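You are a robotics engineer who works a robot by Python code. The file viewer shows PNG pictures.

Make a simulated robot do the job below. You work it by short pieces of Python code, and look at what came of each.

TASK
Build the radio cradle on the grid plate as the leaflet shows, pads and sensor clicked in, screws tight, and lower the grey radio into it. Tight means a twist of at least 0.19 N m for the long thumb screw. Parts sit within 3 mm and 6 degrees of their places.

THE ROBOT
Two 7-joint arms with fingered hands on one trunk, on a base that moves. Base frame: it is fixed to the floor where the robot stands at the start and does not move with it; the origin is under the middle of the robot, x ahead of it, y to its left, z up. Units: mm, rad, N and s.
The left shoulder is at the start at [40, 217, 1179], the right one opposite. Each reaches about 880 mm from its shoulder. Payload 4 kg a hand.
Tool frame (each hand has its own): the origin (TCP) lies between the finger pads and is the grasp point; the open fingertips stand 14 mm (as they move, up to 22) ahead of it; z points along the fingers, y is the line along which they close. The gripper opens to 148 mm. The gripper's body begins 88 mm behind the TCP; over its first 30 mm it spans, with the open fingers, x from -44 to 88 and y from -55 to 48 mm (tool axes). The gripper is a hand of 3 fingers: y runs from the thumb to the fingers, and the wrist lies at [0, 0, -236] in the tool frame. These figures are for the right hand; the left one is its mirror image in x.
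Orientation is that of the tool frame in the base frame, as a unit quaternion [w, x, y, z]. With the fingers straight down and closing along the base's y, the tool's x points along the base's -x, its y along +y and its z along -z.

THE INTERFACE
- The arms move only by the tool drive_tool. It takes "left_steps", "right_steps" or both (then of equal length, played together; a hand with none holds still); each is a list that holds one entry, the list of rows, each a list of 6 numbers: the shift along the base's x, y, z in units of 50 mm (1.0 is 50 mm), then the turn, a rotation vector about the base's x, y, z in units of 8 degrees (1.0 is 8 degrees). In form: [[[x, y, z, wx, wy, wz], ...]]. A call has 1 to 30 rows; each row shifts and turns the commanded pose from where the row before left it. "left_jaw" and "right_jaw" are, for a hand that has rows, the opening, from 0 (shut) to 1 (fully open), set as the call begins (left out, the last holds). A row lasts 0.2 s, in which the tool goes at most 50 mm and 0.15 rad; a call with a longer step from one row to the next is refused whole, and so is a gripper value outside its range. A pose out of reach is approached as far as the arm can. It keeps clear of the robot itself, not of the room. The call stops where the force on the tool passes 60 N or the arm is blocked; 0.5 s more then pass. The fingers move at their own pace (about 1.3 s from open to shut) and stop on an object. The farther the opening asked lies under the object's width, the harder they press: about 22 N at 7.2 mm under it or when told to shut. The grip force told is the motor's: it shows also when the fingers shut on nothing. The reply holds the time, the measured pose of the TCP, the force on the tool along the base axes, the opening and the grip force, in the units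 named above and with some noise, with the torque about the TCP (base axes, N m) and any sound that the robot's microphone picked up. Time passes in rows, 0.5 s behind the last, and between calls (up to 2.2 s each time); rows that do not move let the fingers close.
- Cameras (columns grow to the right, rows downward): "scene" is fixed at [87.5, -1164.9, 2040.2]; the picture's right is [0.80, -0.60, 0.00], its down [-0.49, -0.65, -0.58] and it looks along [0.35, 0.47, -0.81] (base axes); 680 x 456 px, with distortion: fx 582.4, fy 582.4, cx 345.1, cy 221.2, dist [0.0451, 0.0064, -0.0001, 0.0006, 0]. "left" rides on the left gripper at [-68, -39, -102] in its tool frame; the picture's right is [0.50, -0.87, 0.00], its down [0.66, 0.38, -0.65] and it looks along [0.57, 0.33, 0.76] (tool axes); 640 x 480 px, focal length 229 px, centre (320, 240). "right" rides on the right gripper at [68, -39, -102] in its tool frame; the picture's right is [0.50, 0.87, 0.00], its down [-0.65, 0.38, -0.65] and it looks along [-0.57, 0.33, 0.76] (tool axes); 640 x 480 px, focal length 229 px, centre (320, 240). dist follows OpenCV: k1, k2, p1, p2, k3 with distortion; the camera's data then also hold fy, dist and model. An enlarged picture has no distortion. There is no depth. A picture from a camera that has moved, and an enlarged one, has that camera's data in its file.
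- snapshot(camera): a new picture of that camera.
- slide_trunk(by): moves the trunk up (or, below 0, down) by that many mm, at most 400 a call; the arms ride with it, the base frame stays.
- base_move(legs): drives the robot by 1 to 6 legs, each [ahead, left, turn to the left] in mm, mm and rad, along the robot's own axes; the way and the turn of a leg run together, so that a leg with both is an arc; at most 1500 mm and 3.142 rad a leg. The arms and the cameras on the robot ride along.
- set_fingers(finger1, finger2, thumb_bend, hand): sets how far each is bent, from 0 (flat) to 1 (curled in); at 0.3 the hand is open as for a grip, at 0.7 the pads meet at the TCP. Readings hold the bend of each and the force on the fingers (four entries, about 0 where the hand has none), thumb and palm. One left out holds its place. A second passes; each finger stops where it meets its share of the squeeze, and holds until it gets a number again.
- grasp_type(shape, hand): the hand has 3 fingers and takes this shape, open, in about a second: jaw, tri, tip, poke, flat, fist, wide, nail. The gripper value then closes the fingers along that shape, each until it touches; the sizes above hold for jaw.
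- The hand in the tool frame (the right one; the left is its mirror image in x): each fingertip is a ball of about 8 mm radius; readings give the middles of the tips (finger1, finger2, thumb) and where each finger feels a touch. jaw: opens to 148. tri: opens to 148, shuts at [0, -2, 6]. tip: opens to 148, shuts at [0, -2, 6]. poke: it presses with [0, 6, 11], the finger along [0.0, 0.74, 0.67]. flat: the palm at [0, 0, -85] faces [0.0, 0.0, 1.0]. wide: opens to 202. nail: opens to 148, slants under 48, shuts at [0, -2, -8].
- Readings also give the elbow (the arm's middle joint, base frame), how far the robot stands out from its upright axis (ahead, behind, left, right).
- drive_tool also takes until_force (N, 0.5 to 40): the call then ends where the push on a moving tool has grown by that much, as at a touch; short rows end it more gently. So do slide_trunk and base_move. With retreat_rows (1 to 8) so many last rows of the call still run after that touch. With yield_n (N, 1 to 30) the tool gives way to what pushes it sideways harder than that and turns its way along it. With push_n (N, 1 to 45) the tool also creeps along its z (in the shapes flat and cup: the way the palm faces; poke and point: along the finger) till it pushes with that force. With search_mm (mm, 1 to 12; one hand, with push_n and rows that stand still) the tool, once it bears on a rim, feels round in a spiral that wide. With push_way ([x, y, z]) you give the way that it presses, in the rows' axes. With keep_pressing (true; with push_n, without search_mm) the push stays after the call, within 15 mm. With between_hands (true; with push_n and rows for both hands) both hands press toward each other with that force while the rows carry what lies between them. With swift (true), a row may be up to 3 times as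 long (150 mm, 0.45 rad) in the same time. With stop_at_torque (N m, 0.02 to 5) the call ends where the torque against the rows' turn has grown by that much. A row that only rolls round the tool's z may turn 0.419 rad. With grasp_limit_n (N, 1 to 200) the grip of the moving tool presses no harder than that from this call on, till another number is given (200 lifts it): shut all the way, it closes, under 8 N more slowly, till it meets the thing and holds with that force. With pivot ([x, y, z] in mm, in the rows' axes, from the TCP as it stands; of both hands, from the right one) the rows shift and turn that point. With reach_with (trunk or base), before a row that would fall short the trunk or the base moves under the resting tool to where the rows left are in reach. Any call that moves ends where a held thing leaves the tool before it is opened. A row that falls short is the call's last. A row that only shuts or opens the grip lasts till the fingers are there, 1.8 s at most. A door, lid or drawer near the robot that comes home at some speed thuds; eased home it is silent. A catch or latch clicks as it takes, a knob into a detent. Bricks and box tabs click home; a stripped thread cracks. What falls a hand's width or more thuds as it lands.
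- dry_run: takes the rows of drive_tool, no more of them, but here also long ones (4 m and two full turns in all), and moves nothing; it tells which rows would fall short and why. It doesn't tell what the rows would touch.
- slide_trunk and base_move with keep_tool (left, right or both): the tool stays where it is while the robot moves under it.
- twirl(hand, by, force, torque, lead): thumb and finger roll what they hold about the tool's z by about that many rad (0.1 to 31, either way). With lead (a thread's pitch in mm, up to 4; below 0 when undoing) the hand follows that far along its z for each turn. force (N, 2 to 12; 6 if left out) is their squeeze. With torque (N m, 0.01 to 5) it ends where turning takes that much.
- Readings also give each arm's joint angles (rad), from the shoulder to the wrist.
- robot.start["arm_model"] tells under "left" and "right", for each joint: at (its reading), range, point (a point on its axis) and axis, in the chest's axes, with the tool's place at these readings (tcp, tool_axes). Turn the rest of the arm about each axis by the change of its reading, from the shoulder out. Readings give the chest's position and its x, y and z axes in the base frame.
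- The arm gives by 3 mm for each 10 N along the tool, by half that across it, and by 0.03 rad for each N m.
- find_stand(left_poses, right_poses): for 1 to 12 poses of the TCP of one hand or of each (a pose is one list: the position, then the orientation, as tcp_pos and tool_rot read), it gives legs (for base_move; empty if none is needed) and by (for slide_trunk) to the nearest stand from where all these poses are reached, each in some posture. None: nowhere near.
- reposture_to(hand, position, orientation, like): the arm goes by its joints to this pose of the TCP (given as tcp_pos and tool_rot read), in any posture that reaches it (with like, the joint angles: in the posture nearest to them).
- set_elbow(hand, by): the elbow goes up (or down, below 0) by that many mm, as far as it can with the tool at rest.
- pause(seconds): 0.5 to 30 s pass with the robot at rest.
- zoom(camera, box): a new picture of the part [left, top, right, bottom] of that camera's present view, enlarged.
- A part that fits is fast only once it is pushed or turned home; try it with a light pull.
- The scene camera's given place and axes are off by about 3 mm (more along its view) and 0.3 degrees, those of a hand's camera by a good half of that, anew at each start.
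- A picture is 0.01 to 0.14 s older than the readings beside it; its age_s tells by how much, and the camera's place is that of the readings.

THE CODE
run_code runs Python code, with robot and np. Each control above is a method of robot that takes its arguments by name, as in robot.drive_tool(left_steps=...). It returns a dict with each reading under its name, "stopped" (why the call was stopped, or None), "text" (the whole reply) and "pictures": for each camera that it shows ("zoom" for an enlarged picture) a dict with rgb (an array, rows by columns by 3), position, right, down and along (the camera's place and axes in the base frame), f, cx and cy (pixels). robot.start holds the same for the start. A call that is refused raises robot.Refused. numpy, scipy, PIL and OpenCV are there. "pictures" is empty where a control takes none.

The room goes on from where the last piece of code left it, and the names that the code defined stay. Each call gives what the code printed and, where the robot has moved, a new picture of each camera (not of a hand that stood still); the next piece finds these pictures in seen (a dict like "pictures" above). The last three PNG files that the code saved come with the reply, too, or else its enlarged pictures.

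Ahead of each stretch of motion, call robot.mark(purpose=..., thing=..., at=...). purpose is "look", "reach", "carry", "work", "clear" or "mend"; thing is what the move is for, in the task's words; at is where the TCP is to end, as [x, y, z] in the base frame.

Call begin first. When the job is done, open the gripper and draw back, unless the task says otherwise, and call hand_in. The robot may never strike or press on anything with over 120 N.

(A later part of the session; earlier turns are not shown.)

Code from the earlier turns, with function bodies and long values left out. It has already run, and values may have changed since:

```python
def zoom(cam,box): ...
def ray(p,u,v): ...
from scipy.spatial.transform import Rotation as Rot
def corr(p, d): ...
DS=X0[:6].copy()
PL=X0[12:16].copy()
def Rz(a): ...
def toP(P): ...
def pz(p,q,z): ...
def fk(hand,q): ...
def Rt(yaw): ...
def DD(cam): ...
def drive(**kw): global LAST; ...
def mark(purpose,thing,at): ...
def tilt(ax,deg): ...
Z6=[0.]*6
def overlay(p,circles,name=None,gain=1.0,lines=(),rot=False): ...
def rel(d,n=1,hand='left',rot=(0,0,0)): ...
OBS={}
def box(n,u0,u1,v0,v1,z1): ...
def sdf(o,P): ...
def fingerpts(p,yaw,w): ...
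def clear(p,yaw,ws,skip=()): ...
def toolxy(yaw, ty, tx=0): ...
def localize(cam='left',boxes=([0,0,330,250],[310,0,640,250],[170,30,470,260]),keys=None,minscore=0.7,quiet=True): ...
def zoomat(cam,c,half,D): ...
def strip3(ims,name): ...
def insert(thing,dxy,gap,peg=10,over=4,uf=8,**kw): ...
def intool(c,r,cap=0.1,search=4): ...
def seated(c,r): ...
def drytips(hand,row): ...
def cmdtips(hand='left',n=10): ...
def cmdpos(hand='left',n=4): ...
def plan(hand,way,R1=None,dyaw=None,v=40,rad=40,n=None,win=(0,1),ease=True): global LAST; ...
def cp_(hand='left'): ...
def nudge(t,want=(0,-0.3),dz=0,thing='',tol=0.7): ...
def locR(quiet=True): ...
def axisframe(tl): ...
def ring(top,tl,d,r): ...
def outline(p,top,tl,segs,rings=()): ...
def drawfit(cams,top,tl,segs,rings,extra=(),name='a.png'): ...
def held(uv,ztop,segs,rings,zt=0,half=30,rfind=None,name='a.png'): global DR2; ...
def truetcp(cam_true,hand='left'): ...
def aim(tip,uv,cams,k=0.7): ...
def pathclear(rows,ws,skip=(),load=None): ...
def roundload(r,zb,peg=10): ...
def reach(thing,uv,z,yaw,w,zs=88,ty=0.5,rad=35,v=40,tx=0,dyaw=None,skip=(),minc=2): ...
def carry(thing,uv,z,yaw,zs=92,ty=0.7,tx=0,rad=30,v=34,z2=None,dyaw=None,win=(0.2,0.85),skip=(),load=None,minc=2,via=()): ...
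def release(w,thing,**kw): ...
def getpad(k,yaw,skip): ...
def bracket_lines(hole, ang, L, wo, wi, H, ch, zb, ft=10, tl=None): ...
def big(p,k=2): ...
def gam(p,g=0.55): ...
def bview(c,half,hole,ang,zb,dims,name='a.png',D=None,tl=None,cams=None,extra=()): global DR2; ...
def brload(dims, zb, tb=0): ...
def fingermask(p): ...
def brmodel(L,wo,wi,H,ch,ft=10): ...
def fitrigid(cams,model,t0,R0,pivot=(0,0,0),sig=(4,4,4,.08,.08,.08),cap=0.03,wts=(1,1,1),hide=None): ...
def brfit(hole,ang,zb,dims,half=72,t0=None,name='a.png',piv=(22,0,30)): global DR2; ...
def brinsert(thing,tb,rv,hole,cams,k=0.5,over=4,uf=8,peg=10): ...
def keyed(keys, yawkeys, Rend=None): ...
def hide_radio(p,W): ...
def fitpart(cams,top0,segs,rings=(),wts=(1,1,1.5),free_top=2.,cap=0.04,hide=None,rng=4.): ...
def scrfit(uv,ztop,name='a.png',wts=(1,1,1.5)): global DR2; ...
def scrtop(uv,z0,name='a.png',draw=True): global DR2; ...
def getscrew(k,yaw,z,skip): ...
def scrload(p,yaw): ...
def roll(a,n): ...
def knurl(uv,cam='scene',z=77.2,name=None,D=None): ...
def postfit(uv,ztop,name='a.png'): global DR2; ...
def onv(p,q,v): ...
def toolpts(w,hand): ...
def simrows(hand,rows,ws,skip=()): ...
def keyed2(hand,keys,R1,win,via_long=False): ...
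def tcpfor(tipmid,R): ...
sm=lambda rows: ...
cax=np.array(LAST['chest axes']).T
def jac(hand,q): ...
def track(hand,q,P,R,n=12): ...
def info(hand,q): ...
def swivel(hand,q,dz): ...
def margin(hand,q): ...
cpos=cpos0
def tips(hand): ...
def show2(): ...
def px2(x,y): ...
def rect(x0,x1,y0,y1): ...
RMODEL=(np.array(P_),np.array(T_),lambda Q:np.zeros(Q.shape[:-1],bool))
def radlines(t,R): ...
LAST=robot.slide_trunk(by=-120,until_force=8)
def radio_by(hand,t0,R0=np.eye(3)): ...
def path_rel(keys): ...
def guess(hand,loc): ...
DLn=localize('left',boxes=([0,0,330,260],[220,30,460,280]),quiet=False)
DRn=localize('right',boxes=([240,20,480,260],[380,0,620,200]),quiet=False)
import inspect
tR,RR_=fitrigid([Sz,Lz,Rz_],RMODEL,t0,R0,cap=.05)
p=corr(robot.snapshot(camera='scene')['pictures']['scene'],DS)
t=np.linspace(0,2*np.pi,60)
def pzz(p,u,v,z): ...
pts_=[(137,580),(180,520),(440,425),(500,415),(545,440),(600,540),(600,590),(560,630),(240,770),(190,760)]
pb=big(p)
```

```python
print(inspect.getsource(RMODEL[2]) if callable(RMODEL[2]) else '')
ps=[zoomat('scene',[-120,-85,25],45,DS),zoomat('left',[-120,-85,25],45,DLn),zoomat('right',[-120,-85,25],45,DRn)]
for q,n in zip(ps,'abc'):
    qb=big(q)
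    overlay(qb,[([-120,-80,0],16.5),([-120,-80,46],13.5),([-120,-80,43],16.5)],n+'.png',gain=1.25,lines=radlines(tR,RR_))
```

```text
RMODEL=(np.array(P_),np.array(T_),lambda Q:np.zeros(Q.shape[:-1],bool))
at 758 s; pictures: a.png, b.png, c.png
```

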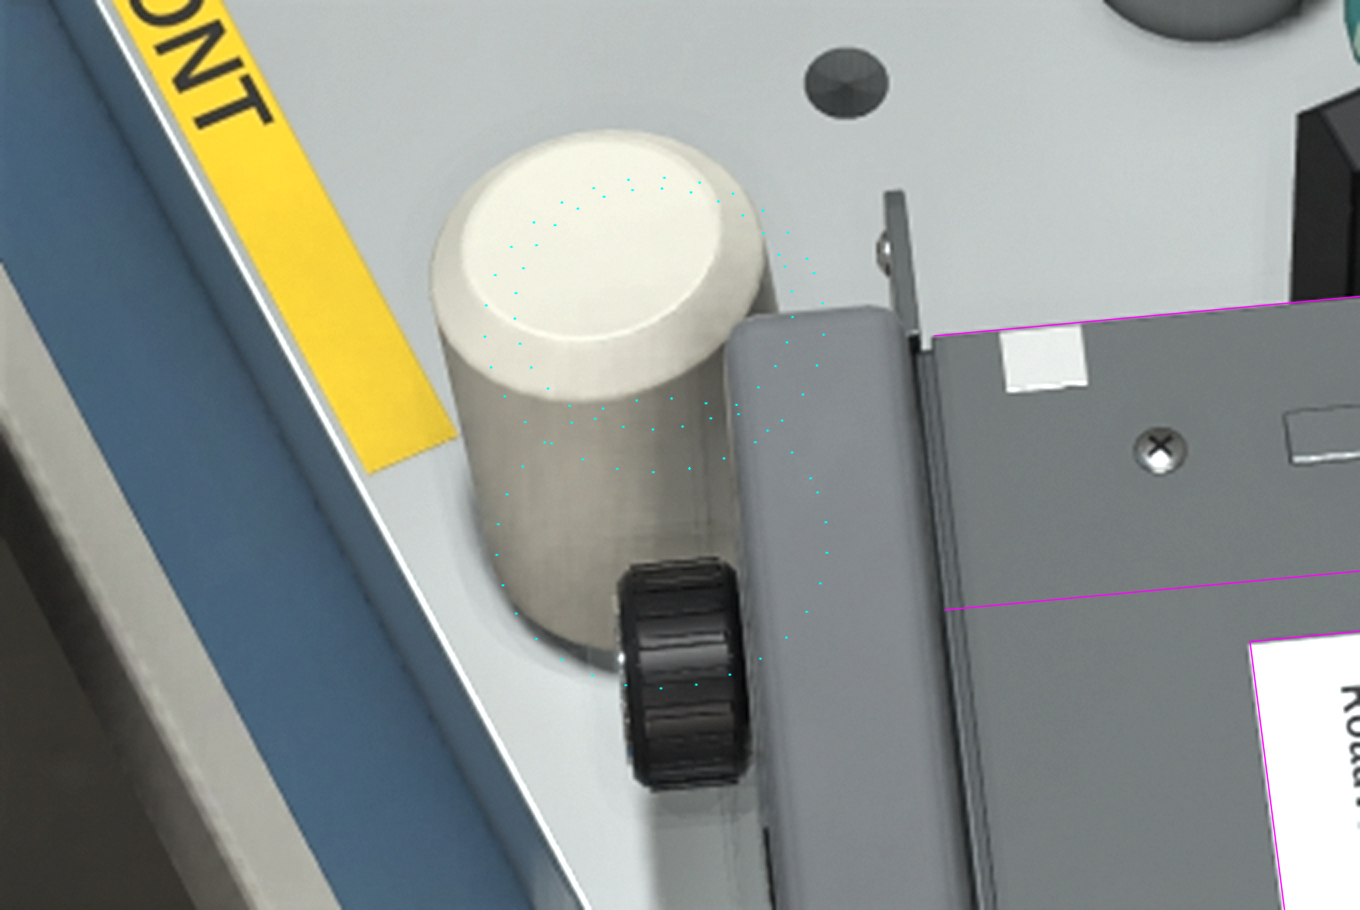

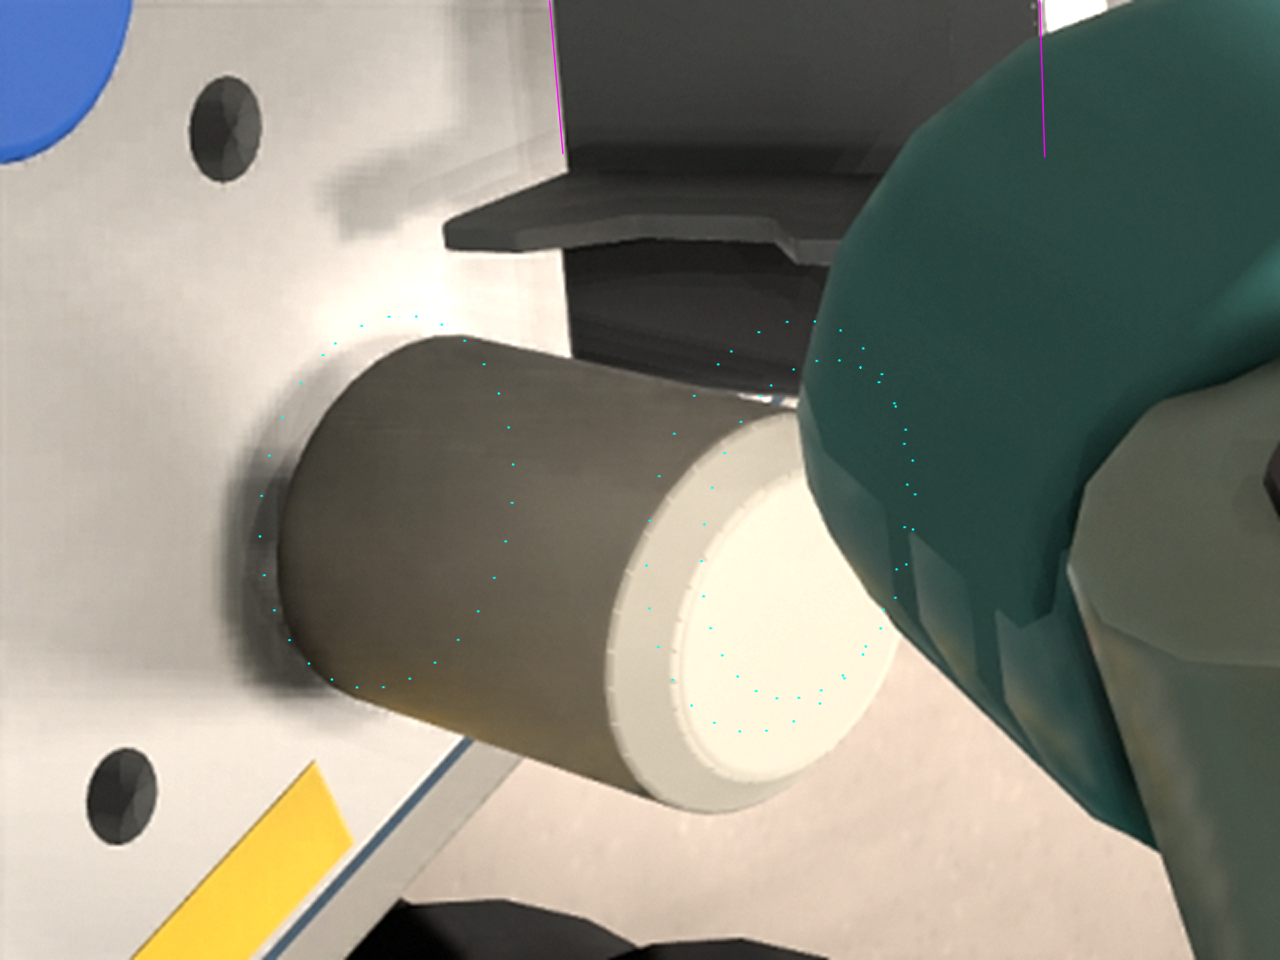

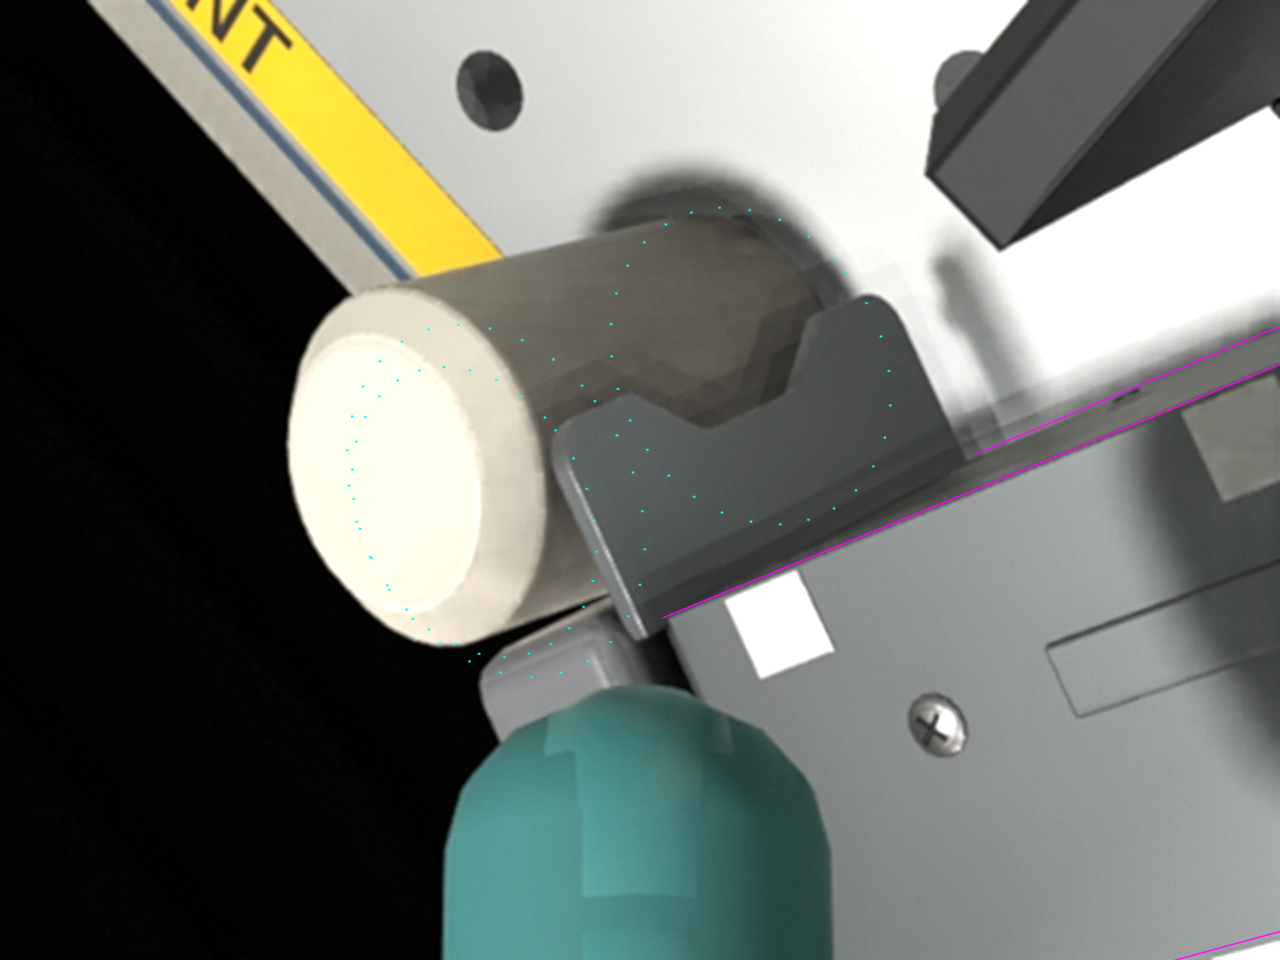

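```python
TILT=50
RLg=tilt([1,0,0],-TILT)@Rt(0);RRg=tilt([1,0,0],TILT)@Rt(180)
WG=138.;rg_=WG/2+8;TIPM=np.array([0,rg_/2,6.]);print('half spacing',rg_*.866)
P2B=Rz(PL[3])
def grip_pose(hand,t,R,yaw,gap=0.,depth=19.,uc=0.5):
    s_=1 if hand=='left' else -1
    Rh=tilt([0,0,1],yaw)@(RLg if hand=='left' else RRg)
    m=np.array(t)+R@np.array([uc,s_*(97.2+gap),-depth])
    return m-P2B.T@(Rh@TIPM),Rh
def chest(du=0,dv=0,dth=0,dz=0):
    c0=np.array(LAST['chest position']);A=np.array(LAST['chest axes']).T
    b=np.r_[LAST['robot x, y, heading'][:2],0]
    Rr=Rz(np.radians(dth));return b+Rr@(c0-b)+P2B@np.array([du,dv,dz]),Rr@A
print(np.array(LAST['chest axes']),cax)
def trk(hand,seq):
    global cpos,cax
    q=np.array(LAST[hand+'_joint angles']);out=[]
    for (P,R,ch) in seq:
        cpos,cax=ch;q=track(hand,q,P,R);out.append((round(margin(hand,q),2),q.round(2).tolist()))
    return out
yawR=np.degrees(np.arctan2(RR_[1,0],RR_[0,0]));print('yaw',yawR)
for name,c1,c2 in [('stay',(0,0,0,0),(0,0,0,0)),('back30',(-30,0,0,0),(-30,0,0,0)),('back60',(-60,0,0,0),(-60,0,0,0)),('back60 right60',(-60,-60,0,0),(-60,-60,0,0)),('B',(-45,-56,-21,0),(-20,0,0,0)),('up60',(0,0,0,60),(0,0,0,60)),('down60',(0,0,0,-60),(0,0,0,-60))]:
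    print(name)
    for h in('left','right'):
        Pg,Rg=grip_pose(h,tR,RR_,yawR);Pf,Rf=grip_pose(h,[0,0,82.5],np.eye(3),0)
        o=trk(h,[(Pg,Rg,chest(*c1)),(Pg+[0,0,85],Rg,chest(*c1)),(Pf+[0,0,65],Rf,chest(*c2)),(Pf,Rf,chest(*c2))])
        print('  ',h,[m for m,_ in o],o[0][1],o[2][1])
```

```text
half spacing 66.682
[[ 0.98 -0.19 -0.  ]
 [ 0.19  0.98  0.  ]
 [ 0.   -0.    1.  ]] [[ 0.98  0.19  0.  ]
 [-0.19  0.98 -0.  ]
 [-0.    0.    1.  ]]
yaw -20.739457606013662
stay
   left [np.float64(0.65), np.float64(0.62), np.float64(0.51), np.float64(0.47)] [1.33, 0.25, -1.21, 1.73, -1.7, 1.34, -0.93] [1.39, 0.82, -0.98, 2.0, -1.58, 1.45, -0.81]
   right [np.float64(0.27), np.float64(0.33), np.float64(0.23), np.float64(0.19)] [-0.21, 1.3, 0.51, 2.24, -1.53, 1.48, -1.05] [-0.83, 2.33, 0.86, 2.0, -0.56, 0.77, -1.32]
back30
   left [np.float64(0.63), np.float64(0.6), np.float64(0.63), np.float64(0.59)] [1.35, 0.22, -1.21, 1.6, -1.66, 1.38, -1.05] [1.41, 0.78, -1.02, 1.88, -1.57, 1.48, -0.9]
   right [np.float64(0.36), np.float64(0.41), np.float64(0.18), np.float64(0.16)] [-0.09, 1.44, 0.26, 2.16, -1.39, 1.28, -1.08] [-0.86, 2.38, 0.85, 1.88, -0.51, 0.83, -1.42]
back60
   left [np.float64(0.6), np.float64(0.57), np.float64(0.76), np.float64(0.72)] [1.37, 0.2, -1.22, 1.46, -1.63, 1.42, -1.18] [1.44, 0.74, -1.05, 1.75, -1.57, 1.51, -1.0]
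   right [np.float64(0.45), np.float64(0.5), np.float64(0.14), np.float64(0.1)] [-0.37, 1.72, 0.31, 2.07, -1.04, 0.97, -1.24] [-0.92, 2.43, 0.88, 1.75, -0.51, 0.91, -1.48]
back60 right60
   left [np.float64(0.74), np.float64(0.72), np.float64(0.8), np.float64(0.76)] [1.36, 0.34, -1.2, 1.56, -1.59, 1.46, -1.23] [1.44, 0.86, -1.04, 1.71, -1.51, 1.59, -1.16]
   right [np.float64(0.31), np.float64(0.37), np.float64(0.03), np.float64(0.03)] [-0.51, 1.9, 0.35, 2.2, -0.91, 0.65, -1.09] [-0.97, 2.54, 0.96, 1.76, -0.51, 0.79, -1.33]
B
   left [np.float64(0.54), np.float64(0.58), np.float64(0.59), np.float64(0.55)] [1.24, 0.84, -1.07, 1.98, -1.62, 1.31, -0.91] [1.42, 0.8, -1.02, 1.92, -1.56, 1.46, -0.87]
   right [np.float64(0.11), np.float64(0.21), np.float64(0.22), np.float64(0.14)] [-1.04, 2.34, 0.88, 1.97, -0.61, 0.66, -1.37] [-0.89, 2.35, 0.91, 1.92, -0.59, 0.83, -1.33]
up60
   left [np.float64(0.66), np.float64(0.64), np.float64(0.47), np.float64(0.47)] [1.23, 0.26, -1.27, 1.72, -1.75, 1.28, -0.98] [1.27, 0.85, -1.02, 2.04, -1.62, 1.35, -0.84]
   right [np.float64(0.28), np.float64(0.28), np.float64(0.2), np.float64(0.04)] [0.37, 1.74, -0.67, 2.23, -0.98, 0.75, -1.35] [-0.95, 2.33, 0.83, 2.04, -0.58, 0.64, -1.35]
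down60
   left [np.float64(0.63), np.float64(0.59), np.float64(0.59), np.float64(0.51)] [1.44, 0.23, -1.16, 1.71, -1.65, 1.4, -0.9] [1.52, 0.78, -0.95, 1.93, -1.54, 1.56, -0.8]
   right [np.float64(0.3), np.float64(0.41), np.float64(0.2), np.float64(0.22)] [0.07, 1.34, 0.43, 2.21, -1.49, 1.61, -0.98] [-0.69, 2.37, 0.84, 1.93, -0.48, 0.91, -1.35]
at 758 s; pictures: none, as the robot has not moved
```

```python
print('wall',[pzz(p,u/2,v/2,-840)[:2].round(0).tolist() for u,v in [(0,618),(130,572),(480,420),(520,402)]],'plug',pzz(p,512/2,200/2,-300).round(0))
_sdf0=globals().get('_sdf0',sdf)
def sdf(o,P):
    if o[0]=='r':
        Q=(P-o[1])@o[2];d=np.maximum(np.array(o[3])-Q,Q-np.array(o[4]));return np.linalg.norm(np.maximum(d,0),axis=1)+np.minimum(d.max(1),0)
    return _sdf0(o,P)
def setradio(t,R):
    OBS['radio']=('r',t,R,[-100,-89.3,-49.6],[83.5,89.3,0]);OBS['earL']=('r',t,R,[-84,89,-49.6],[-80.7,107,0]);OBS['earR']=('r',t,R,[-84,-107,-49.6],[-80.7,-89,0])
setradio(tR,RR_);OBS['stand']=('b',-90,39,-395,-205,15.5)
def clear_at(hand,P,R,w,skip=()):
    T,rad=toolpts(w,hand);W=np.array(P)+T@R.T@P2B
    return sorted([(round(float((sdf(o,W)-rad).min()),1),n) for n,o in OBS.items() if n not in skip])[:5]
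for h in('left','right'):
    for gap in(8,0):
        for up in(40,20,0):
            Pg,Rg=grip_pose(h,tR,RR_,yawR,gap=gap);print(h,gap,up,clear_at(h,Pg+[0,0,up],Rg,WG))
setradio(np.array([0,0,82.5]),np.eye(3))
for h in('left','right'):
    for gap in(0,8):
        Pf,Rf=grip_pose(h,[0,0,82.5],np.eye(3),0,gap=gap);print('final',h,gap,Pf,clear_at(h,Pf,Rf,WG))
setradio(tR,RR_)
for h in('left','right'):
    Pg,Rg=grip_pose(h,tR,RR_,yawR);cpos,cax=chest(-30,0,0,0);q=track(h,np.array(LAST[h+'_joint angles']),Pg,Rg);J=fk(h,q)[2]
    c2,A2=chest(-23,57,20.7,85);print(h,'joints now',toP(cpos+J@cax.T)[[1,3,5]].round(0).tolist(),'after arc',toP(c2+J@A2.T)[[1,3,5]].round(0).tolist())
```

```text
wall [[-1109.0, 814.0], [-873.0, 807.0], [-129.0, 854.0], [-33.0, 862.0]] plug [  31.  892. -300.]
left 8 40 [(16.4, 'radio'), (18.7, 'earL'), (26.2, 'T1'), (26.6, 'BRw'), (34.3, 'P0')]
left 8 20 [(7.0, 'earL'), (7.0, 'radio'), (16.6, 'BRw'), (20.1, 'P0'), (25.0, 'T1')]
left 8 0 [(4.2, 'BRw'), (6.5, 'earL'), (7.9, 'radio'), (15.7, 'P0'), (23.6, 'BRf')]
left 0 40 [(12.8, 'radio'), (18.7, 'earL'), (26.7, 'T1'), (29.1, 'BRw'), (34.9, 'P0')]
left 0 20 [(-1.0, 'radio'), (7.0, 'earL'), (18.5, 'BRw'), (20.6, 'P0'), (23.1, 'T1')]
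left 0 0 [(-0.1, 'radio'), (6.4, 'earL'), (9.8, 'BRw'), (15.5, 'P0'), (22.3, 'T1')]
right 8 40 [(18.7, 'earR'), (18.7, 'radio'), (67.5, 'stand'), (155.4, 'T1'), (177.9, 'BRw')]
right 8 20 [(7.0, 'earR'), (8.8, 'radio'), (47.5, 'stand'), (143.7, 'T1'), (165.5, 'BRw')]
right 8 0 [(6.5, 'earR'), (7.9, 'radio'), (27.5, 'stand'), (133.9, 'T1'), (154.6, 'BRw')]
right 0 40 [(14.2, 'radio'), (18.7, 'earR'), (67.1, 'stand'), (149.0, 'T1'), (171.9, 'BRw')]
right 0 20 [(0.8, 'radio'), (7.0, 'earR'), (47.1, 'stand'), (136.9, 'T1'), (159.1, 'BRw')]
right 0 0 [(-0.1, 'radio'), (6.4, 'earR'), (27.1, 'stand'), (126.7, 'T1'), (147.9, 'BRw')]
final left 0 [ 0.5  77.05 96.85] [(-0.1, 'radio'), (3.6, 'BLw'), (6.2, 'earL'), (14.4, 'GLw'), (34.5, 'T2')]
final left 8 [ 0.5  85.05 96.85] [(3.8, 'BLw'), (6.5, 'earL'), (7.9, 'radio'), (14.4, 'GLw'), (37.5, 'T2')]
final right 0 [  0.5  -77.05  96.85] [(-0.1, 'radio'), (3.6, 'BRw'), (6.2, 'earR'), (14.4, 'GRw'), (34.5, 'T0')]
final right 8 [  0.5  -85.05  96.85] [(3.8, 'BRw'), (6.5, 'earR'), (7.9, 'radio'), (14.4, 'GRw'), (37.5, 'T0')]
left joints now [[-421.0, 221.0, 218.0], [-65.0, 276.0, 149.0], [35.0, 26.0, 226.0]] after arc [[-493.0, 278.0, 303.0], [-180.0, 455.0, 234.0], [2.0, 257.0, 311.0]]
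right joints now [[-420.0, -212.0, 218.0], [-394.0, -575.0, 178.0], [-148.0, -455.0, 235.0]] after arc [[-339.0, -127.0, 303.0], [-186.0, -457.0, 263.0], [1.0, -258.0, 320.0]]
at 758 s; pictures: none, as the robot has not moved
```

```python
Pl,Rl=grip_pose('left',tR,RR_,yawR,gap=6);Pr,Rr_=grip_pose('right',tR,RR_,yawR,gap=7)
mark('mend','grey radio',Pl+[0,0,35])
LAST=robot.base_move(legs=[[-30,0,0]]);print(LAST['stopped'],toP(np.r_[LAST['robot x, y, heading'][:2],0]),LAST['robot x, y, heading'])
a,b=cp_('left'),cp_('right');print(a,b)
rl=keyed2('left',[(4,a+(Pl-a)*[.35,.35,0]+[0,0,6]),(8,a+(Pl-a)*[.88,.88,0]),(12,Pl+[0,0,35])],Rl,(0,10))
rr=keyed2('right',[(4,b+(Pr-b)*[.4,.4,0]+[0,0,6]),(8,b+(Pr-b)*[.9,.9,0]),(12,Pr+[0,0,35])],Rr_,(0,10))
cl,tl=simrows('left',rl,lambda i:[96,WG]);cr,tr_=simrows('right',rr,lambda i:[96,WG]);print(cl,cr)
print('hands',min((np.linalg.norm(A[:,None]-B[None],axis=2)-ra[:,None]-rb[None]).min() for (A,ra),(B,rb) in zip(tl,tr_)))
print(robot.dry_run(left_steps=[rl],right_steps=[rr])['text'])
```

```text
None [-459.15   -0.91 -839.96] [151.7, -463.5, -0.183]
[-35.7   89.49 149.41] [ -35.31 -105.05  150.29]
[(11.3, 'radio', 11), (11.5, 'T1', 11), (14.7, 'earL', 11), (21.1, 'BRw', 11), (30.3, 'P0', 11)] [(14.2, 'radio', 11), (14.7, 'earR', 11), (40.0, 'T1', 0), (61.4, 'earL', 0), (62.4, 'stand', 11)]
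hands 43.493345920972864
every row is in reach
left fingertips at the last pose, as now bent (base frame): [[598.0, -692.0, 925.0], [516.0, -642.0, 925.0], [529.0, -712.0, 988.0]]
right fingertips at the last pose, as now bent (base frame): [[498.0, -857.0, 934.0], [414.0, -806.0, 934.0], [484.0, -785.0, 998.0]]
at 759 s; pictures: scene, right, left
```

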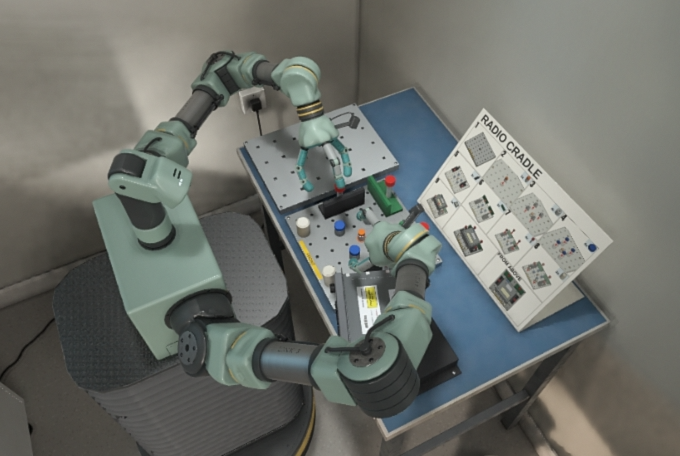

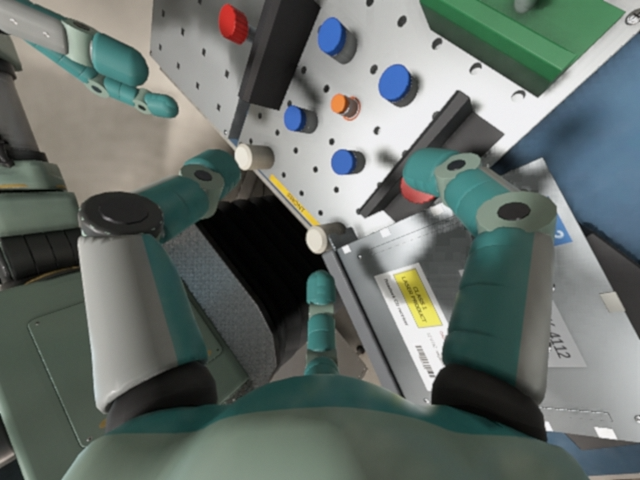

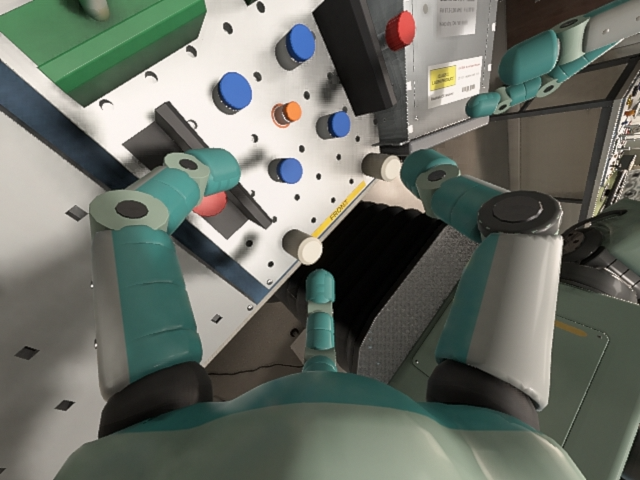

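```python
mark('mend','grey radio',Pl+[0,0,35])
drive(left_steps=[rl],right_steps=[rr],left_jaw=WG/148,right_jaw=WG/148);print(LAST['stopped']);show2()
print(LAST['right_elbow'],LAST['left_elbow'])
for h in('left','right'): print(h,((tips(h)-tR)@RR_).round(1).tolist())
```

```text
None
l t 762.3 p [ -27.29 -138.27  108.14] yaw -20.7 z [-268.67 -717.11] F [ 0.62  1.03 -0.5 ] T [-0.02 -0.    0.03] w 137.9 g 0.0 j7 -1.023 | stop: None
   > left joints allow a turn about the tool's z of: [1.92, -4.014]
   > right joints allow a turn about the tool's z of: [4.014, -1.92]
   tips [[41.7, -142.1, 74.3], [-83.4, -95.7, 74.9], [-46.5, -188.4, 163.6]] ff [0.0, 0.0, 0.0, 0.0, 0.1, 0.0] q [1.414, 0.244, -1.185, 1.625, -1.628, 1.407, -1.023]
r t 762.3 p [ -87.19 -292.92  118.74] yaw 159.0 z [277.45 714.26] F [ 0.22 -0.06  0.2 ] T [-0.01  0.05  0.01] w 138.4 g 0.1 j7 -1.033 | stop: None
   > left joints allow a turn about the tool's z of: [1.92, -4.014]
   > right joints allow a turn about the tool's z of: [4.014, -1.92]
   tips [[-31.4, -336.4, 85.6], [-156.5, -287.4, 84.6], [-68.5, -242.1, 173.5]] ff [0.0, 0.1, 0.0, 0.0, 0.1, 0.0] q [-0.009, 1.436, 0.335, 2.166, -1.407, 1.407, -1.033]
[111.1, -1042.1, 1017.6] [595.2, -260.6, 1011.6]
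left [[67.5, 101.1, 13.0], [-66.0, 100.2, 15.7], [2.7, 22.5, 99.8]]
right [[68.0, -106.8, 14.6], [-66.3, -105.3, 15.8], [1.3, -35.9, 107.0]]
at 762 s; pictures: scene, right, left
```

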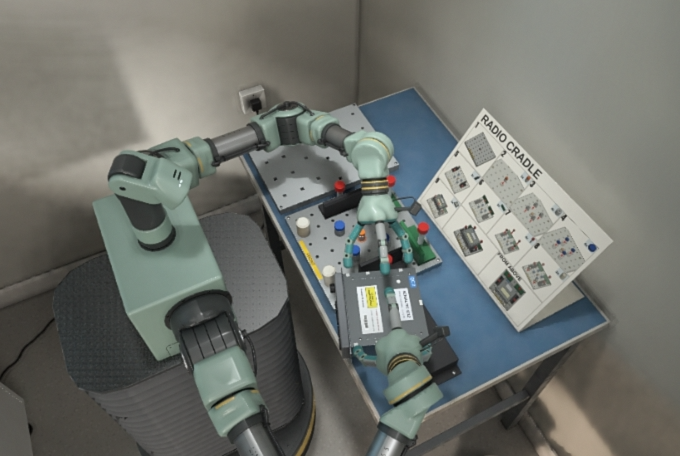

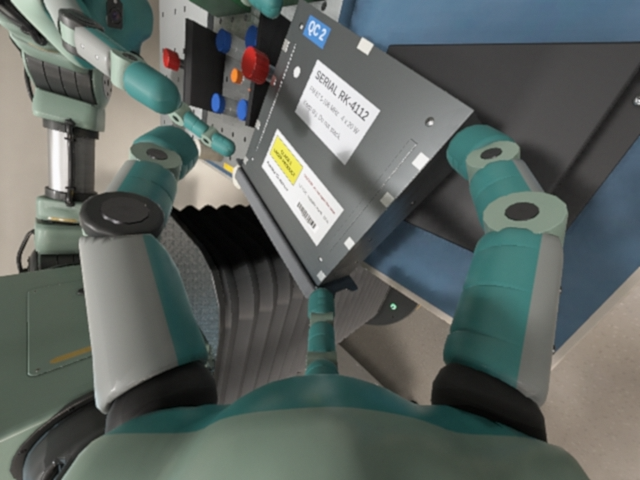

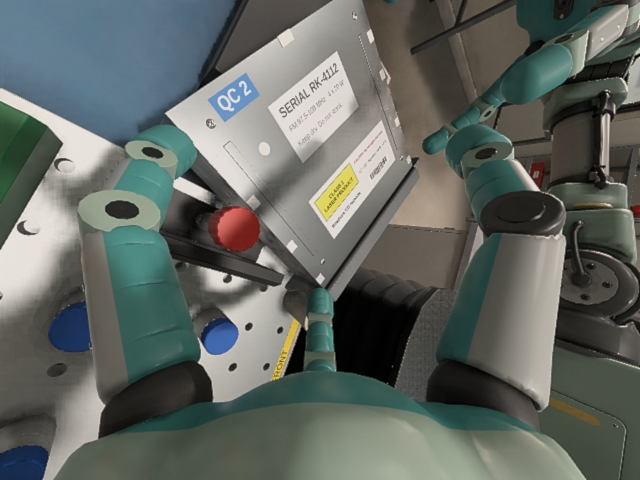

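```python
def radio_cam(hand,t0,R0,box=(150,0,490,300),name=None):
    p=corr(zoom(hand,list(box)),DD(hand));t,R=fitrigid([p],RMODEL,t0,R0,cap=.05)
    loc=(tips(hand)-t)@R;print(hand,'radio',t.round(1),np.degrees(Rot.from_matrix(R).as_rotvec()).round(2),'tips in radio',loc[:2].round(1).tolist())
    if name: overlay(big(p),[],name,lines=radlines(t,R))
    return t,R,loc,p
A_=radio_cam('left',tR,RR_,name='a.png');B_=radio_cam('right',tR,RR_,name='b.png')
Sq=zoomat('scene',tR,135,DS);ts,Rs=fitrigid([Sq],RMODEL,tR,RR_,cap=.05);print(ts,np.degrees(Rot.from_matrix(Rs).as_rotvec()))
overlay(big(Sq),[(c,8) for h in('left','right') for c in tips(h)],'c.png',lines=radlines(tR,RR_))
```

```text
fit n [501] med 0.23 sd [0.05 0.08 0.1  0.06 0.08 0.05]
left radio [ -55.3 -212.9   64.5] [ -2.53  -0.72 -20.79] tips in radio [[65.9, 100.1, 12.6], [-67.6, 99.1, 15.8]]
fit n [486] med 0.23 sd [0.04 0.09 0.11 0.07 0.08 0.04]
right radio [ -58.7 -215.7   66.2] [ -2.68  -0.33 -20.75] tips in radio [[68.5, -103.9, 13.8], [-65.9, -102.4, 14.8]]
fit n [355] med 0.22 sd [0.32 0.44 1.02 0.13 0.17 0.06]
[ -58.28 -214.43   67.76] [ -2.99  -0.45 -20.84]
at 762 s; pictures: a.png, b.png, c.png
```

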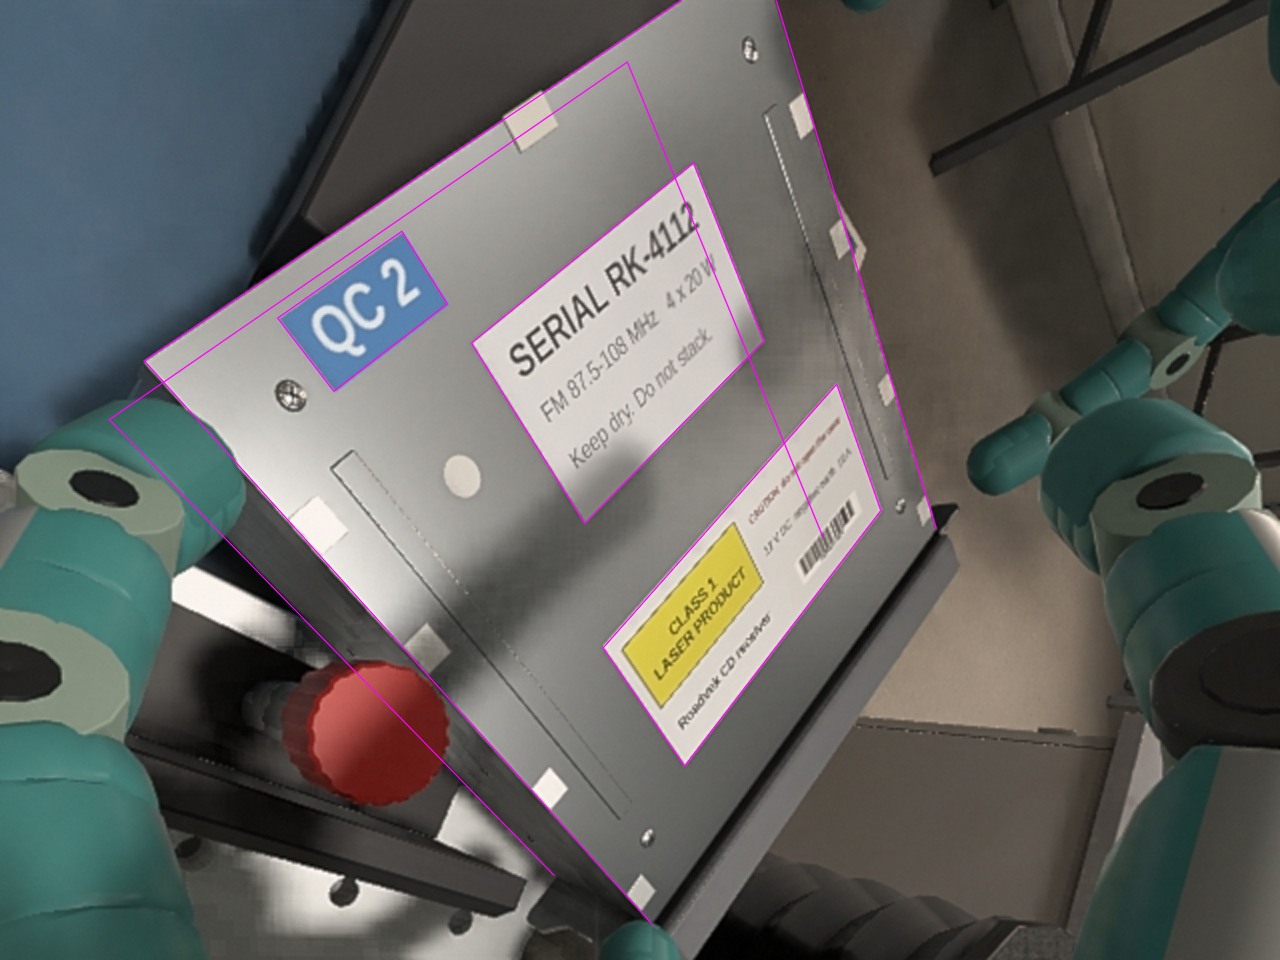

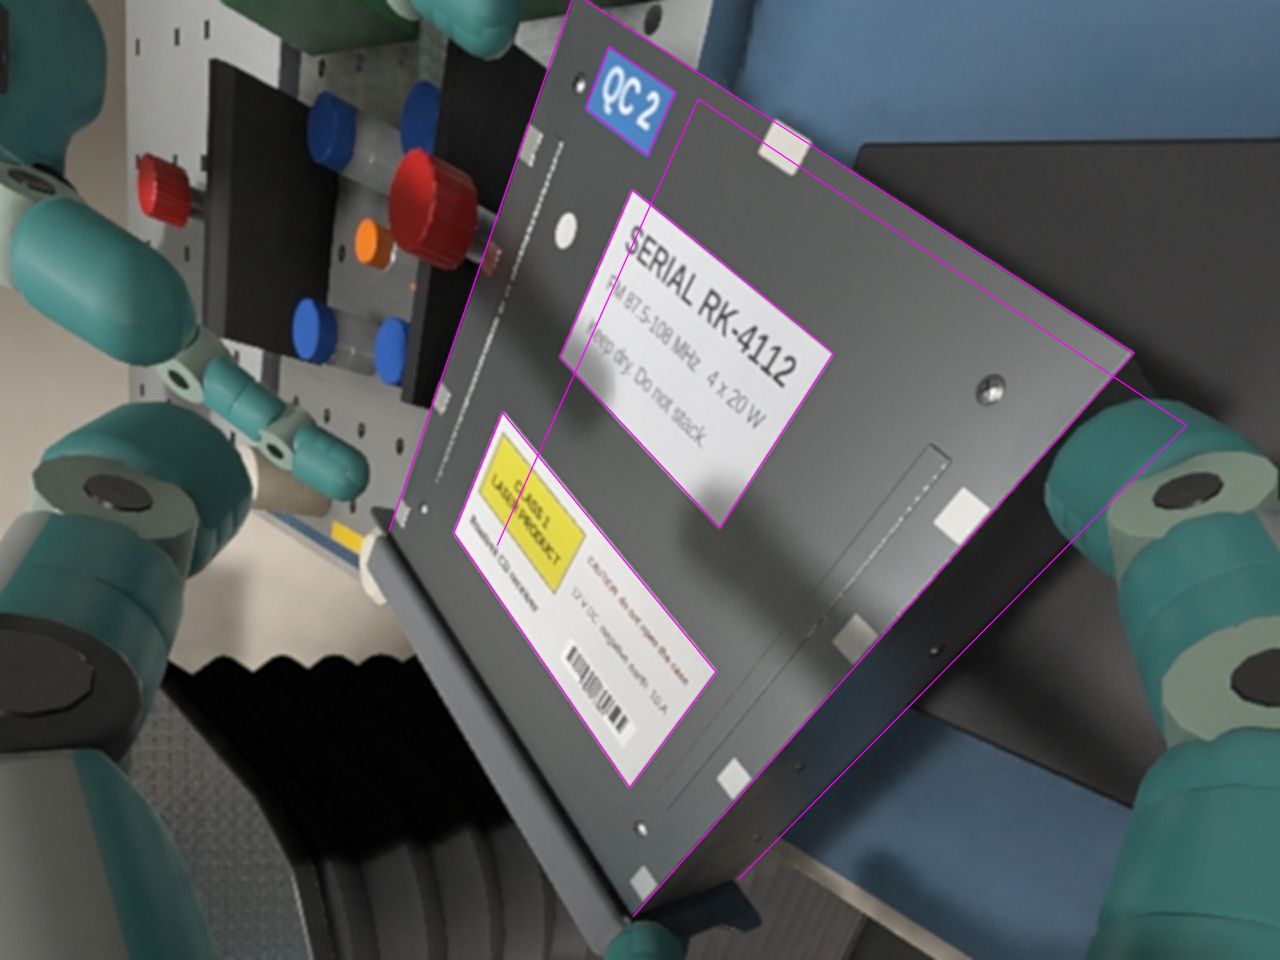

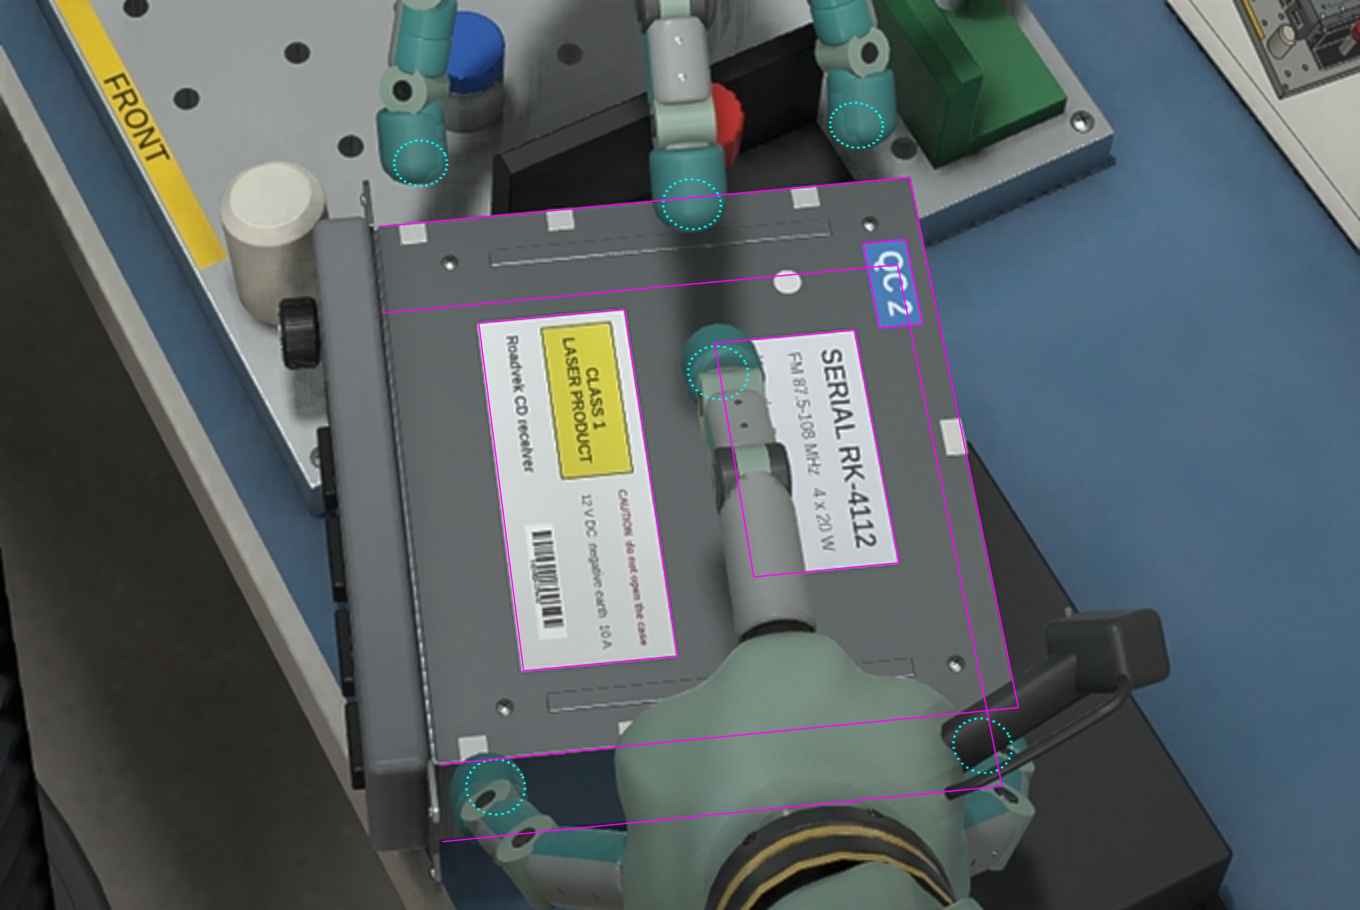

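```python
Yr=Rz(np.radians(yawR))
def rpath(keys): return path_rel([(t,Yr@np.array(d,float)) for t,d in keys])[0]
rl=rpath([(2,[1,1.5,-10]),(5,[1.3,1.0,-27]),(8,[1.3,-2.5,-34])])
rr=rpath([(2,[-.6,-1,-10]),(5,[-.8,-1,-27]),(8,[-.8,1.5,-33.5])])
mark('mend','grey radio',cp_('left')+[0,0,-34])
drive(left_steps=[rl],right_steps=[rr],until_force=6);print(LAST['stopped']);show2()
for h in('left','right'): print(h,((tips(h)-tR)@RR_).round(1).tolist())
if LAST['stopped'] is None and max(np.linalg.norm(LAST[h+'_force']) for h in('left','right'))<6:
    drive(left_steps=[[Z6]*12],right_steps=[[Z6]*12],between_hands=True,push_n=26);print(LAST['text']);show2()
    for h in('left','right'): print(h,((tips(h)-tR)@RR_).round(1).tolist(),'cmd',cp_(h))
```

```text
None
l t 764.5 p [ -28.43 -140.83   75.24] yaw -20.7 z [-268.67 -717.11] F [-0.2  -0.55 -0.1 ] T [ 0.    0.   -0.01] w 137.9 g 0.0 j7 -1.038 | stop: None
   > left joints allow a turn about the tool's z of: [1.92, -4.538]
   > right joints allow a turn about the tool's z of: [4.014, -1.92]
   tips [[40.6, -144.7, 41.4], [-84.5, -98.2, 42.0], [-47.6, -190.9, 130.7]] ff [0.1, 0.1, 0.1, 0.0, 0.1, 0.1] q [1.358, 0.246, -1.215, 1.628, -1.653, 1.365, -1.038]
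r t 764.5 p [ -85.97 -290.75   85.24] yaw 159.1 z [275.78 713.36] F [ 0.33 -0.14 -0.6 ] T [0.01 0.02 0.01] w 138.4 g 0.2 j7 -1.054 | stop: None
   > left joints allow a turn about the tool's z of: [1.92, -4.538]
   > right joints allow a turn about the tool's z of: [4.014, -1.92]
   tips [[-30.2, -334.3, 52.1], [-155.4, -285.3, 51.3], [-67.2, -239.8, 139.9]] ff [0.0, 0.0, 0.0, 0.0, 0.0, 0.1] q [-0.068, 1.374, 0.326, 2.182, -1.478, 1.393, -1.054]
left [[66.8, 99.9, -20.0], [-66.7, 98.9, -17.3], [2.1, 21.2, 66.8]]
right [[67.9, -102.8, -18.8], [-66.5, -101.4, -17.5], [1.2, -31.8, 73.5]]
clock: 767.5
left_tcp_pos: [545.4, -691.6, 915.7]
left_tool_rot: [-0.109, 0.244, 0.882, -0.389]
left_force: [14.4, 29.2, -1.5]
left_mean force: [9.07, 17.1, 2.11]
left_torque: [1.08, -0.49, -0.22]
left_width: 139.9
left_gripper_force: 0.1
left_shape: tip
left_bend: [0.32, 0.31, 0.32]
left_finger forces: [14.9, 18.0, 0.1, 0.1, 0.0, 0.0]
left_fingertips: [[-67.6, 41.8, 4.5], [67.3, 43.1, 4.5], [0.0, -77.0, 5.4]]
left_touch: [[-70.5, 38.7, 11.3], [72.4, 41.2, 10.1], -]
left_joint angles: [1.389, 0.213, -1.237, 1.616, -1.679, 1.377, -0.997]
left_elbow: [593.6, -271.0, 999.8]
right_tcp_pos: [470.5, -808.3, 923.9]
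right_tool_rot: [-0.387, 0.881, -0.251, 0.109]
right_force: [-19.4, -28.7, 0.7]
right_mean force: [-11.11, -16.35, 2.65]
right_torque: [-1.07, 0.7, 0.12]
right_width: 140.2
right_gripper_force: 0.1
right_shape: tip
right_bend: [0.31, 0.31, 0.32]
right_finger forces: [16.3, 18.6, 0.0, 0.0, 0.0, 0.1]
right_fingertips: [[68.1, 41.6, 4.9], [-68.2, 41.8, 5.3], [-0.5, -76.8, 6.3]]
right_touch: [[72.5, 40.6, 11.2], [-72.9, 40.6, 11.2], -]
right_joint angles: [0.199, 1.48, -0.012, 2.199, -1.429, 1.269, -0.984]
right_elbow: [117.5, -1043.8, 1030.3]
left joints allow a turn about the tool's z of: [1.92, -4.014]
right joints allow a turn about the tool's z of: [5.76, -1.92]
trunk travel left (down, up): [-226.0, 279.0]
robot x, y, heading: [151.8, -463.5, -0.183]
stands out: [544.0, 276.0, 332.0, 653.0]
chest position: [154.0, -464.8, 1056.8]
chest axes: [[0.9827, -0.1853, -0.0033], [0.1853, 0.9827, 0.0021], [0.0028, -0.0026, 1.0]]
l t 767.5 p [ -29.7  -151.25   75.74] yaw -20.2 z [-256.64 -692.9 ] F [ 8.68 31.38 -1.5 ] T [ 1.15 -0.28 -0.22] w 139.9 g 0.1 j7 -0.997 | stop: None
   > left joints allow a turn about the tool's z of: [1.92, -4.014]
   > right joints allow a turn about the tool's z of: [5.76, -1.92]
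   tips [[42.2, -151.2, 41.7], [-84.1, -103.8, 41.0], [-48.9, -203.7, 129.0]] ff [14.9, 18.0, 0.1, 0.1, 0.0, 0.0] q [1.389, 0.213, -1.237, 1.616, -1.679, 1.377, -0.997]
r t 767.5 p [ -81.42 -279.91   83.94] yaw 159.0 z [261.84 687.87] F [-13.68 -31.83   0.7 ] T [-1.18  0.49  0.12] w 140.2 g 0.1 j7 -0.984 | stop: None
   > left joints allow a turn about the tool's z of: [1.92, -4.014]
   > right joints allow a turn about the tool's z of: [5.76, -1.92]
   tips [[-26.7, -327.2, 49.9], [-153.9, -278.3, 49.7], [-61.5, -226.9, 136.2]] ff [16.3, 18.6, 0.0, 0.0, 0.0, 0.1] q [0.199, 1.48, -0.012, 2.199, -1.429, 1.269, -0.984]
left [[70.6, 94.3, -20.0], [-64.3, 93.9, -18.6], [5.4, 8.9, 64.4]] cmd [ -35.61 -161.1    76.91]
right [[68.6, -94.8, -20.7], [-67.7, -94.2, -18.6], [1.9, -17.5, 70.4]] cmd [ -78.49 -270.39   84.41]
at 768 s; pictures: scene, right, left
```

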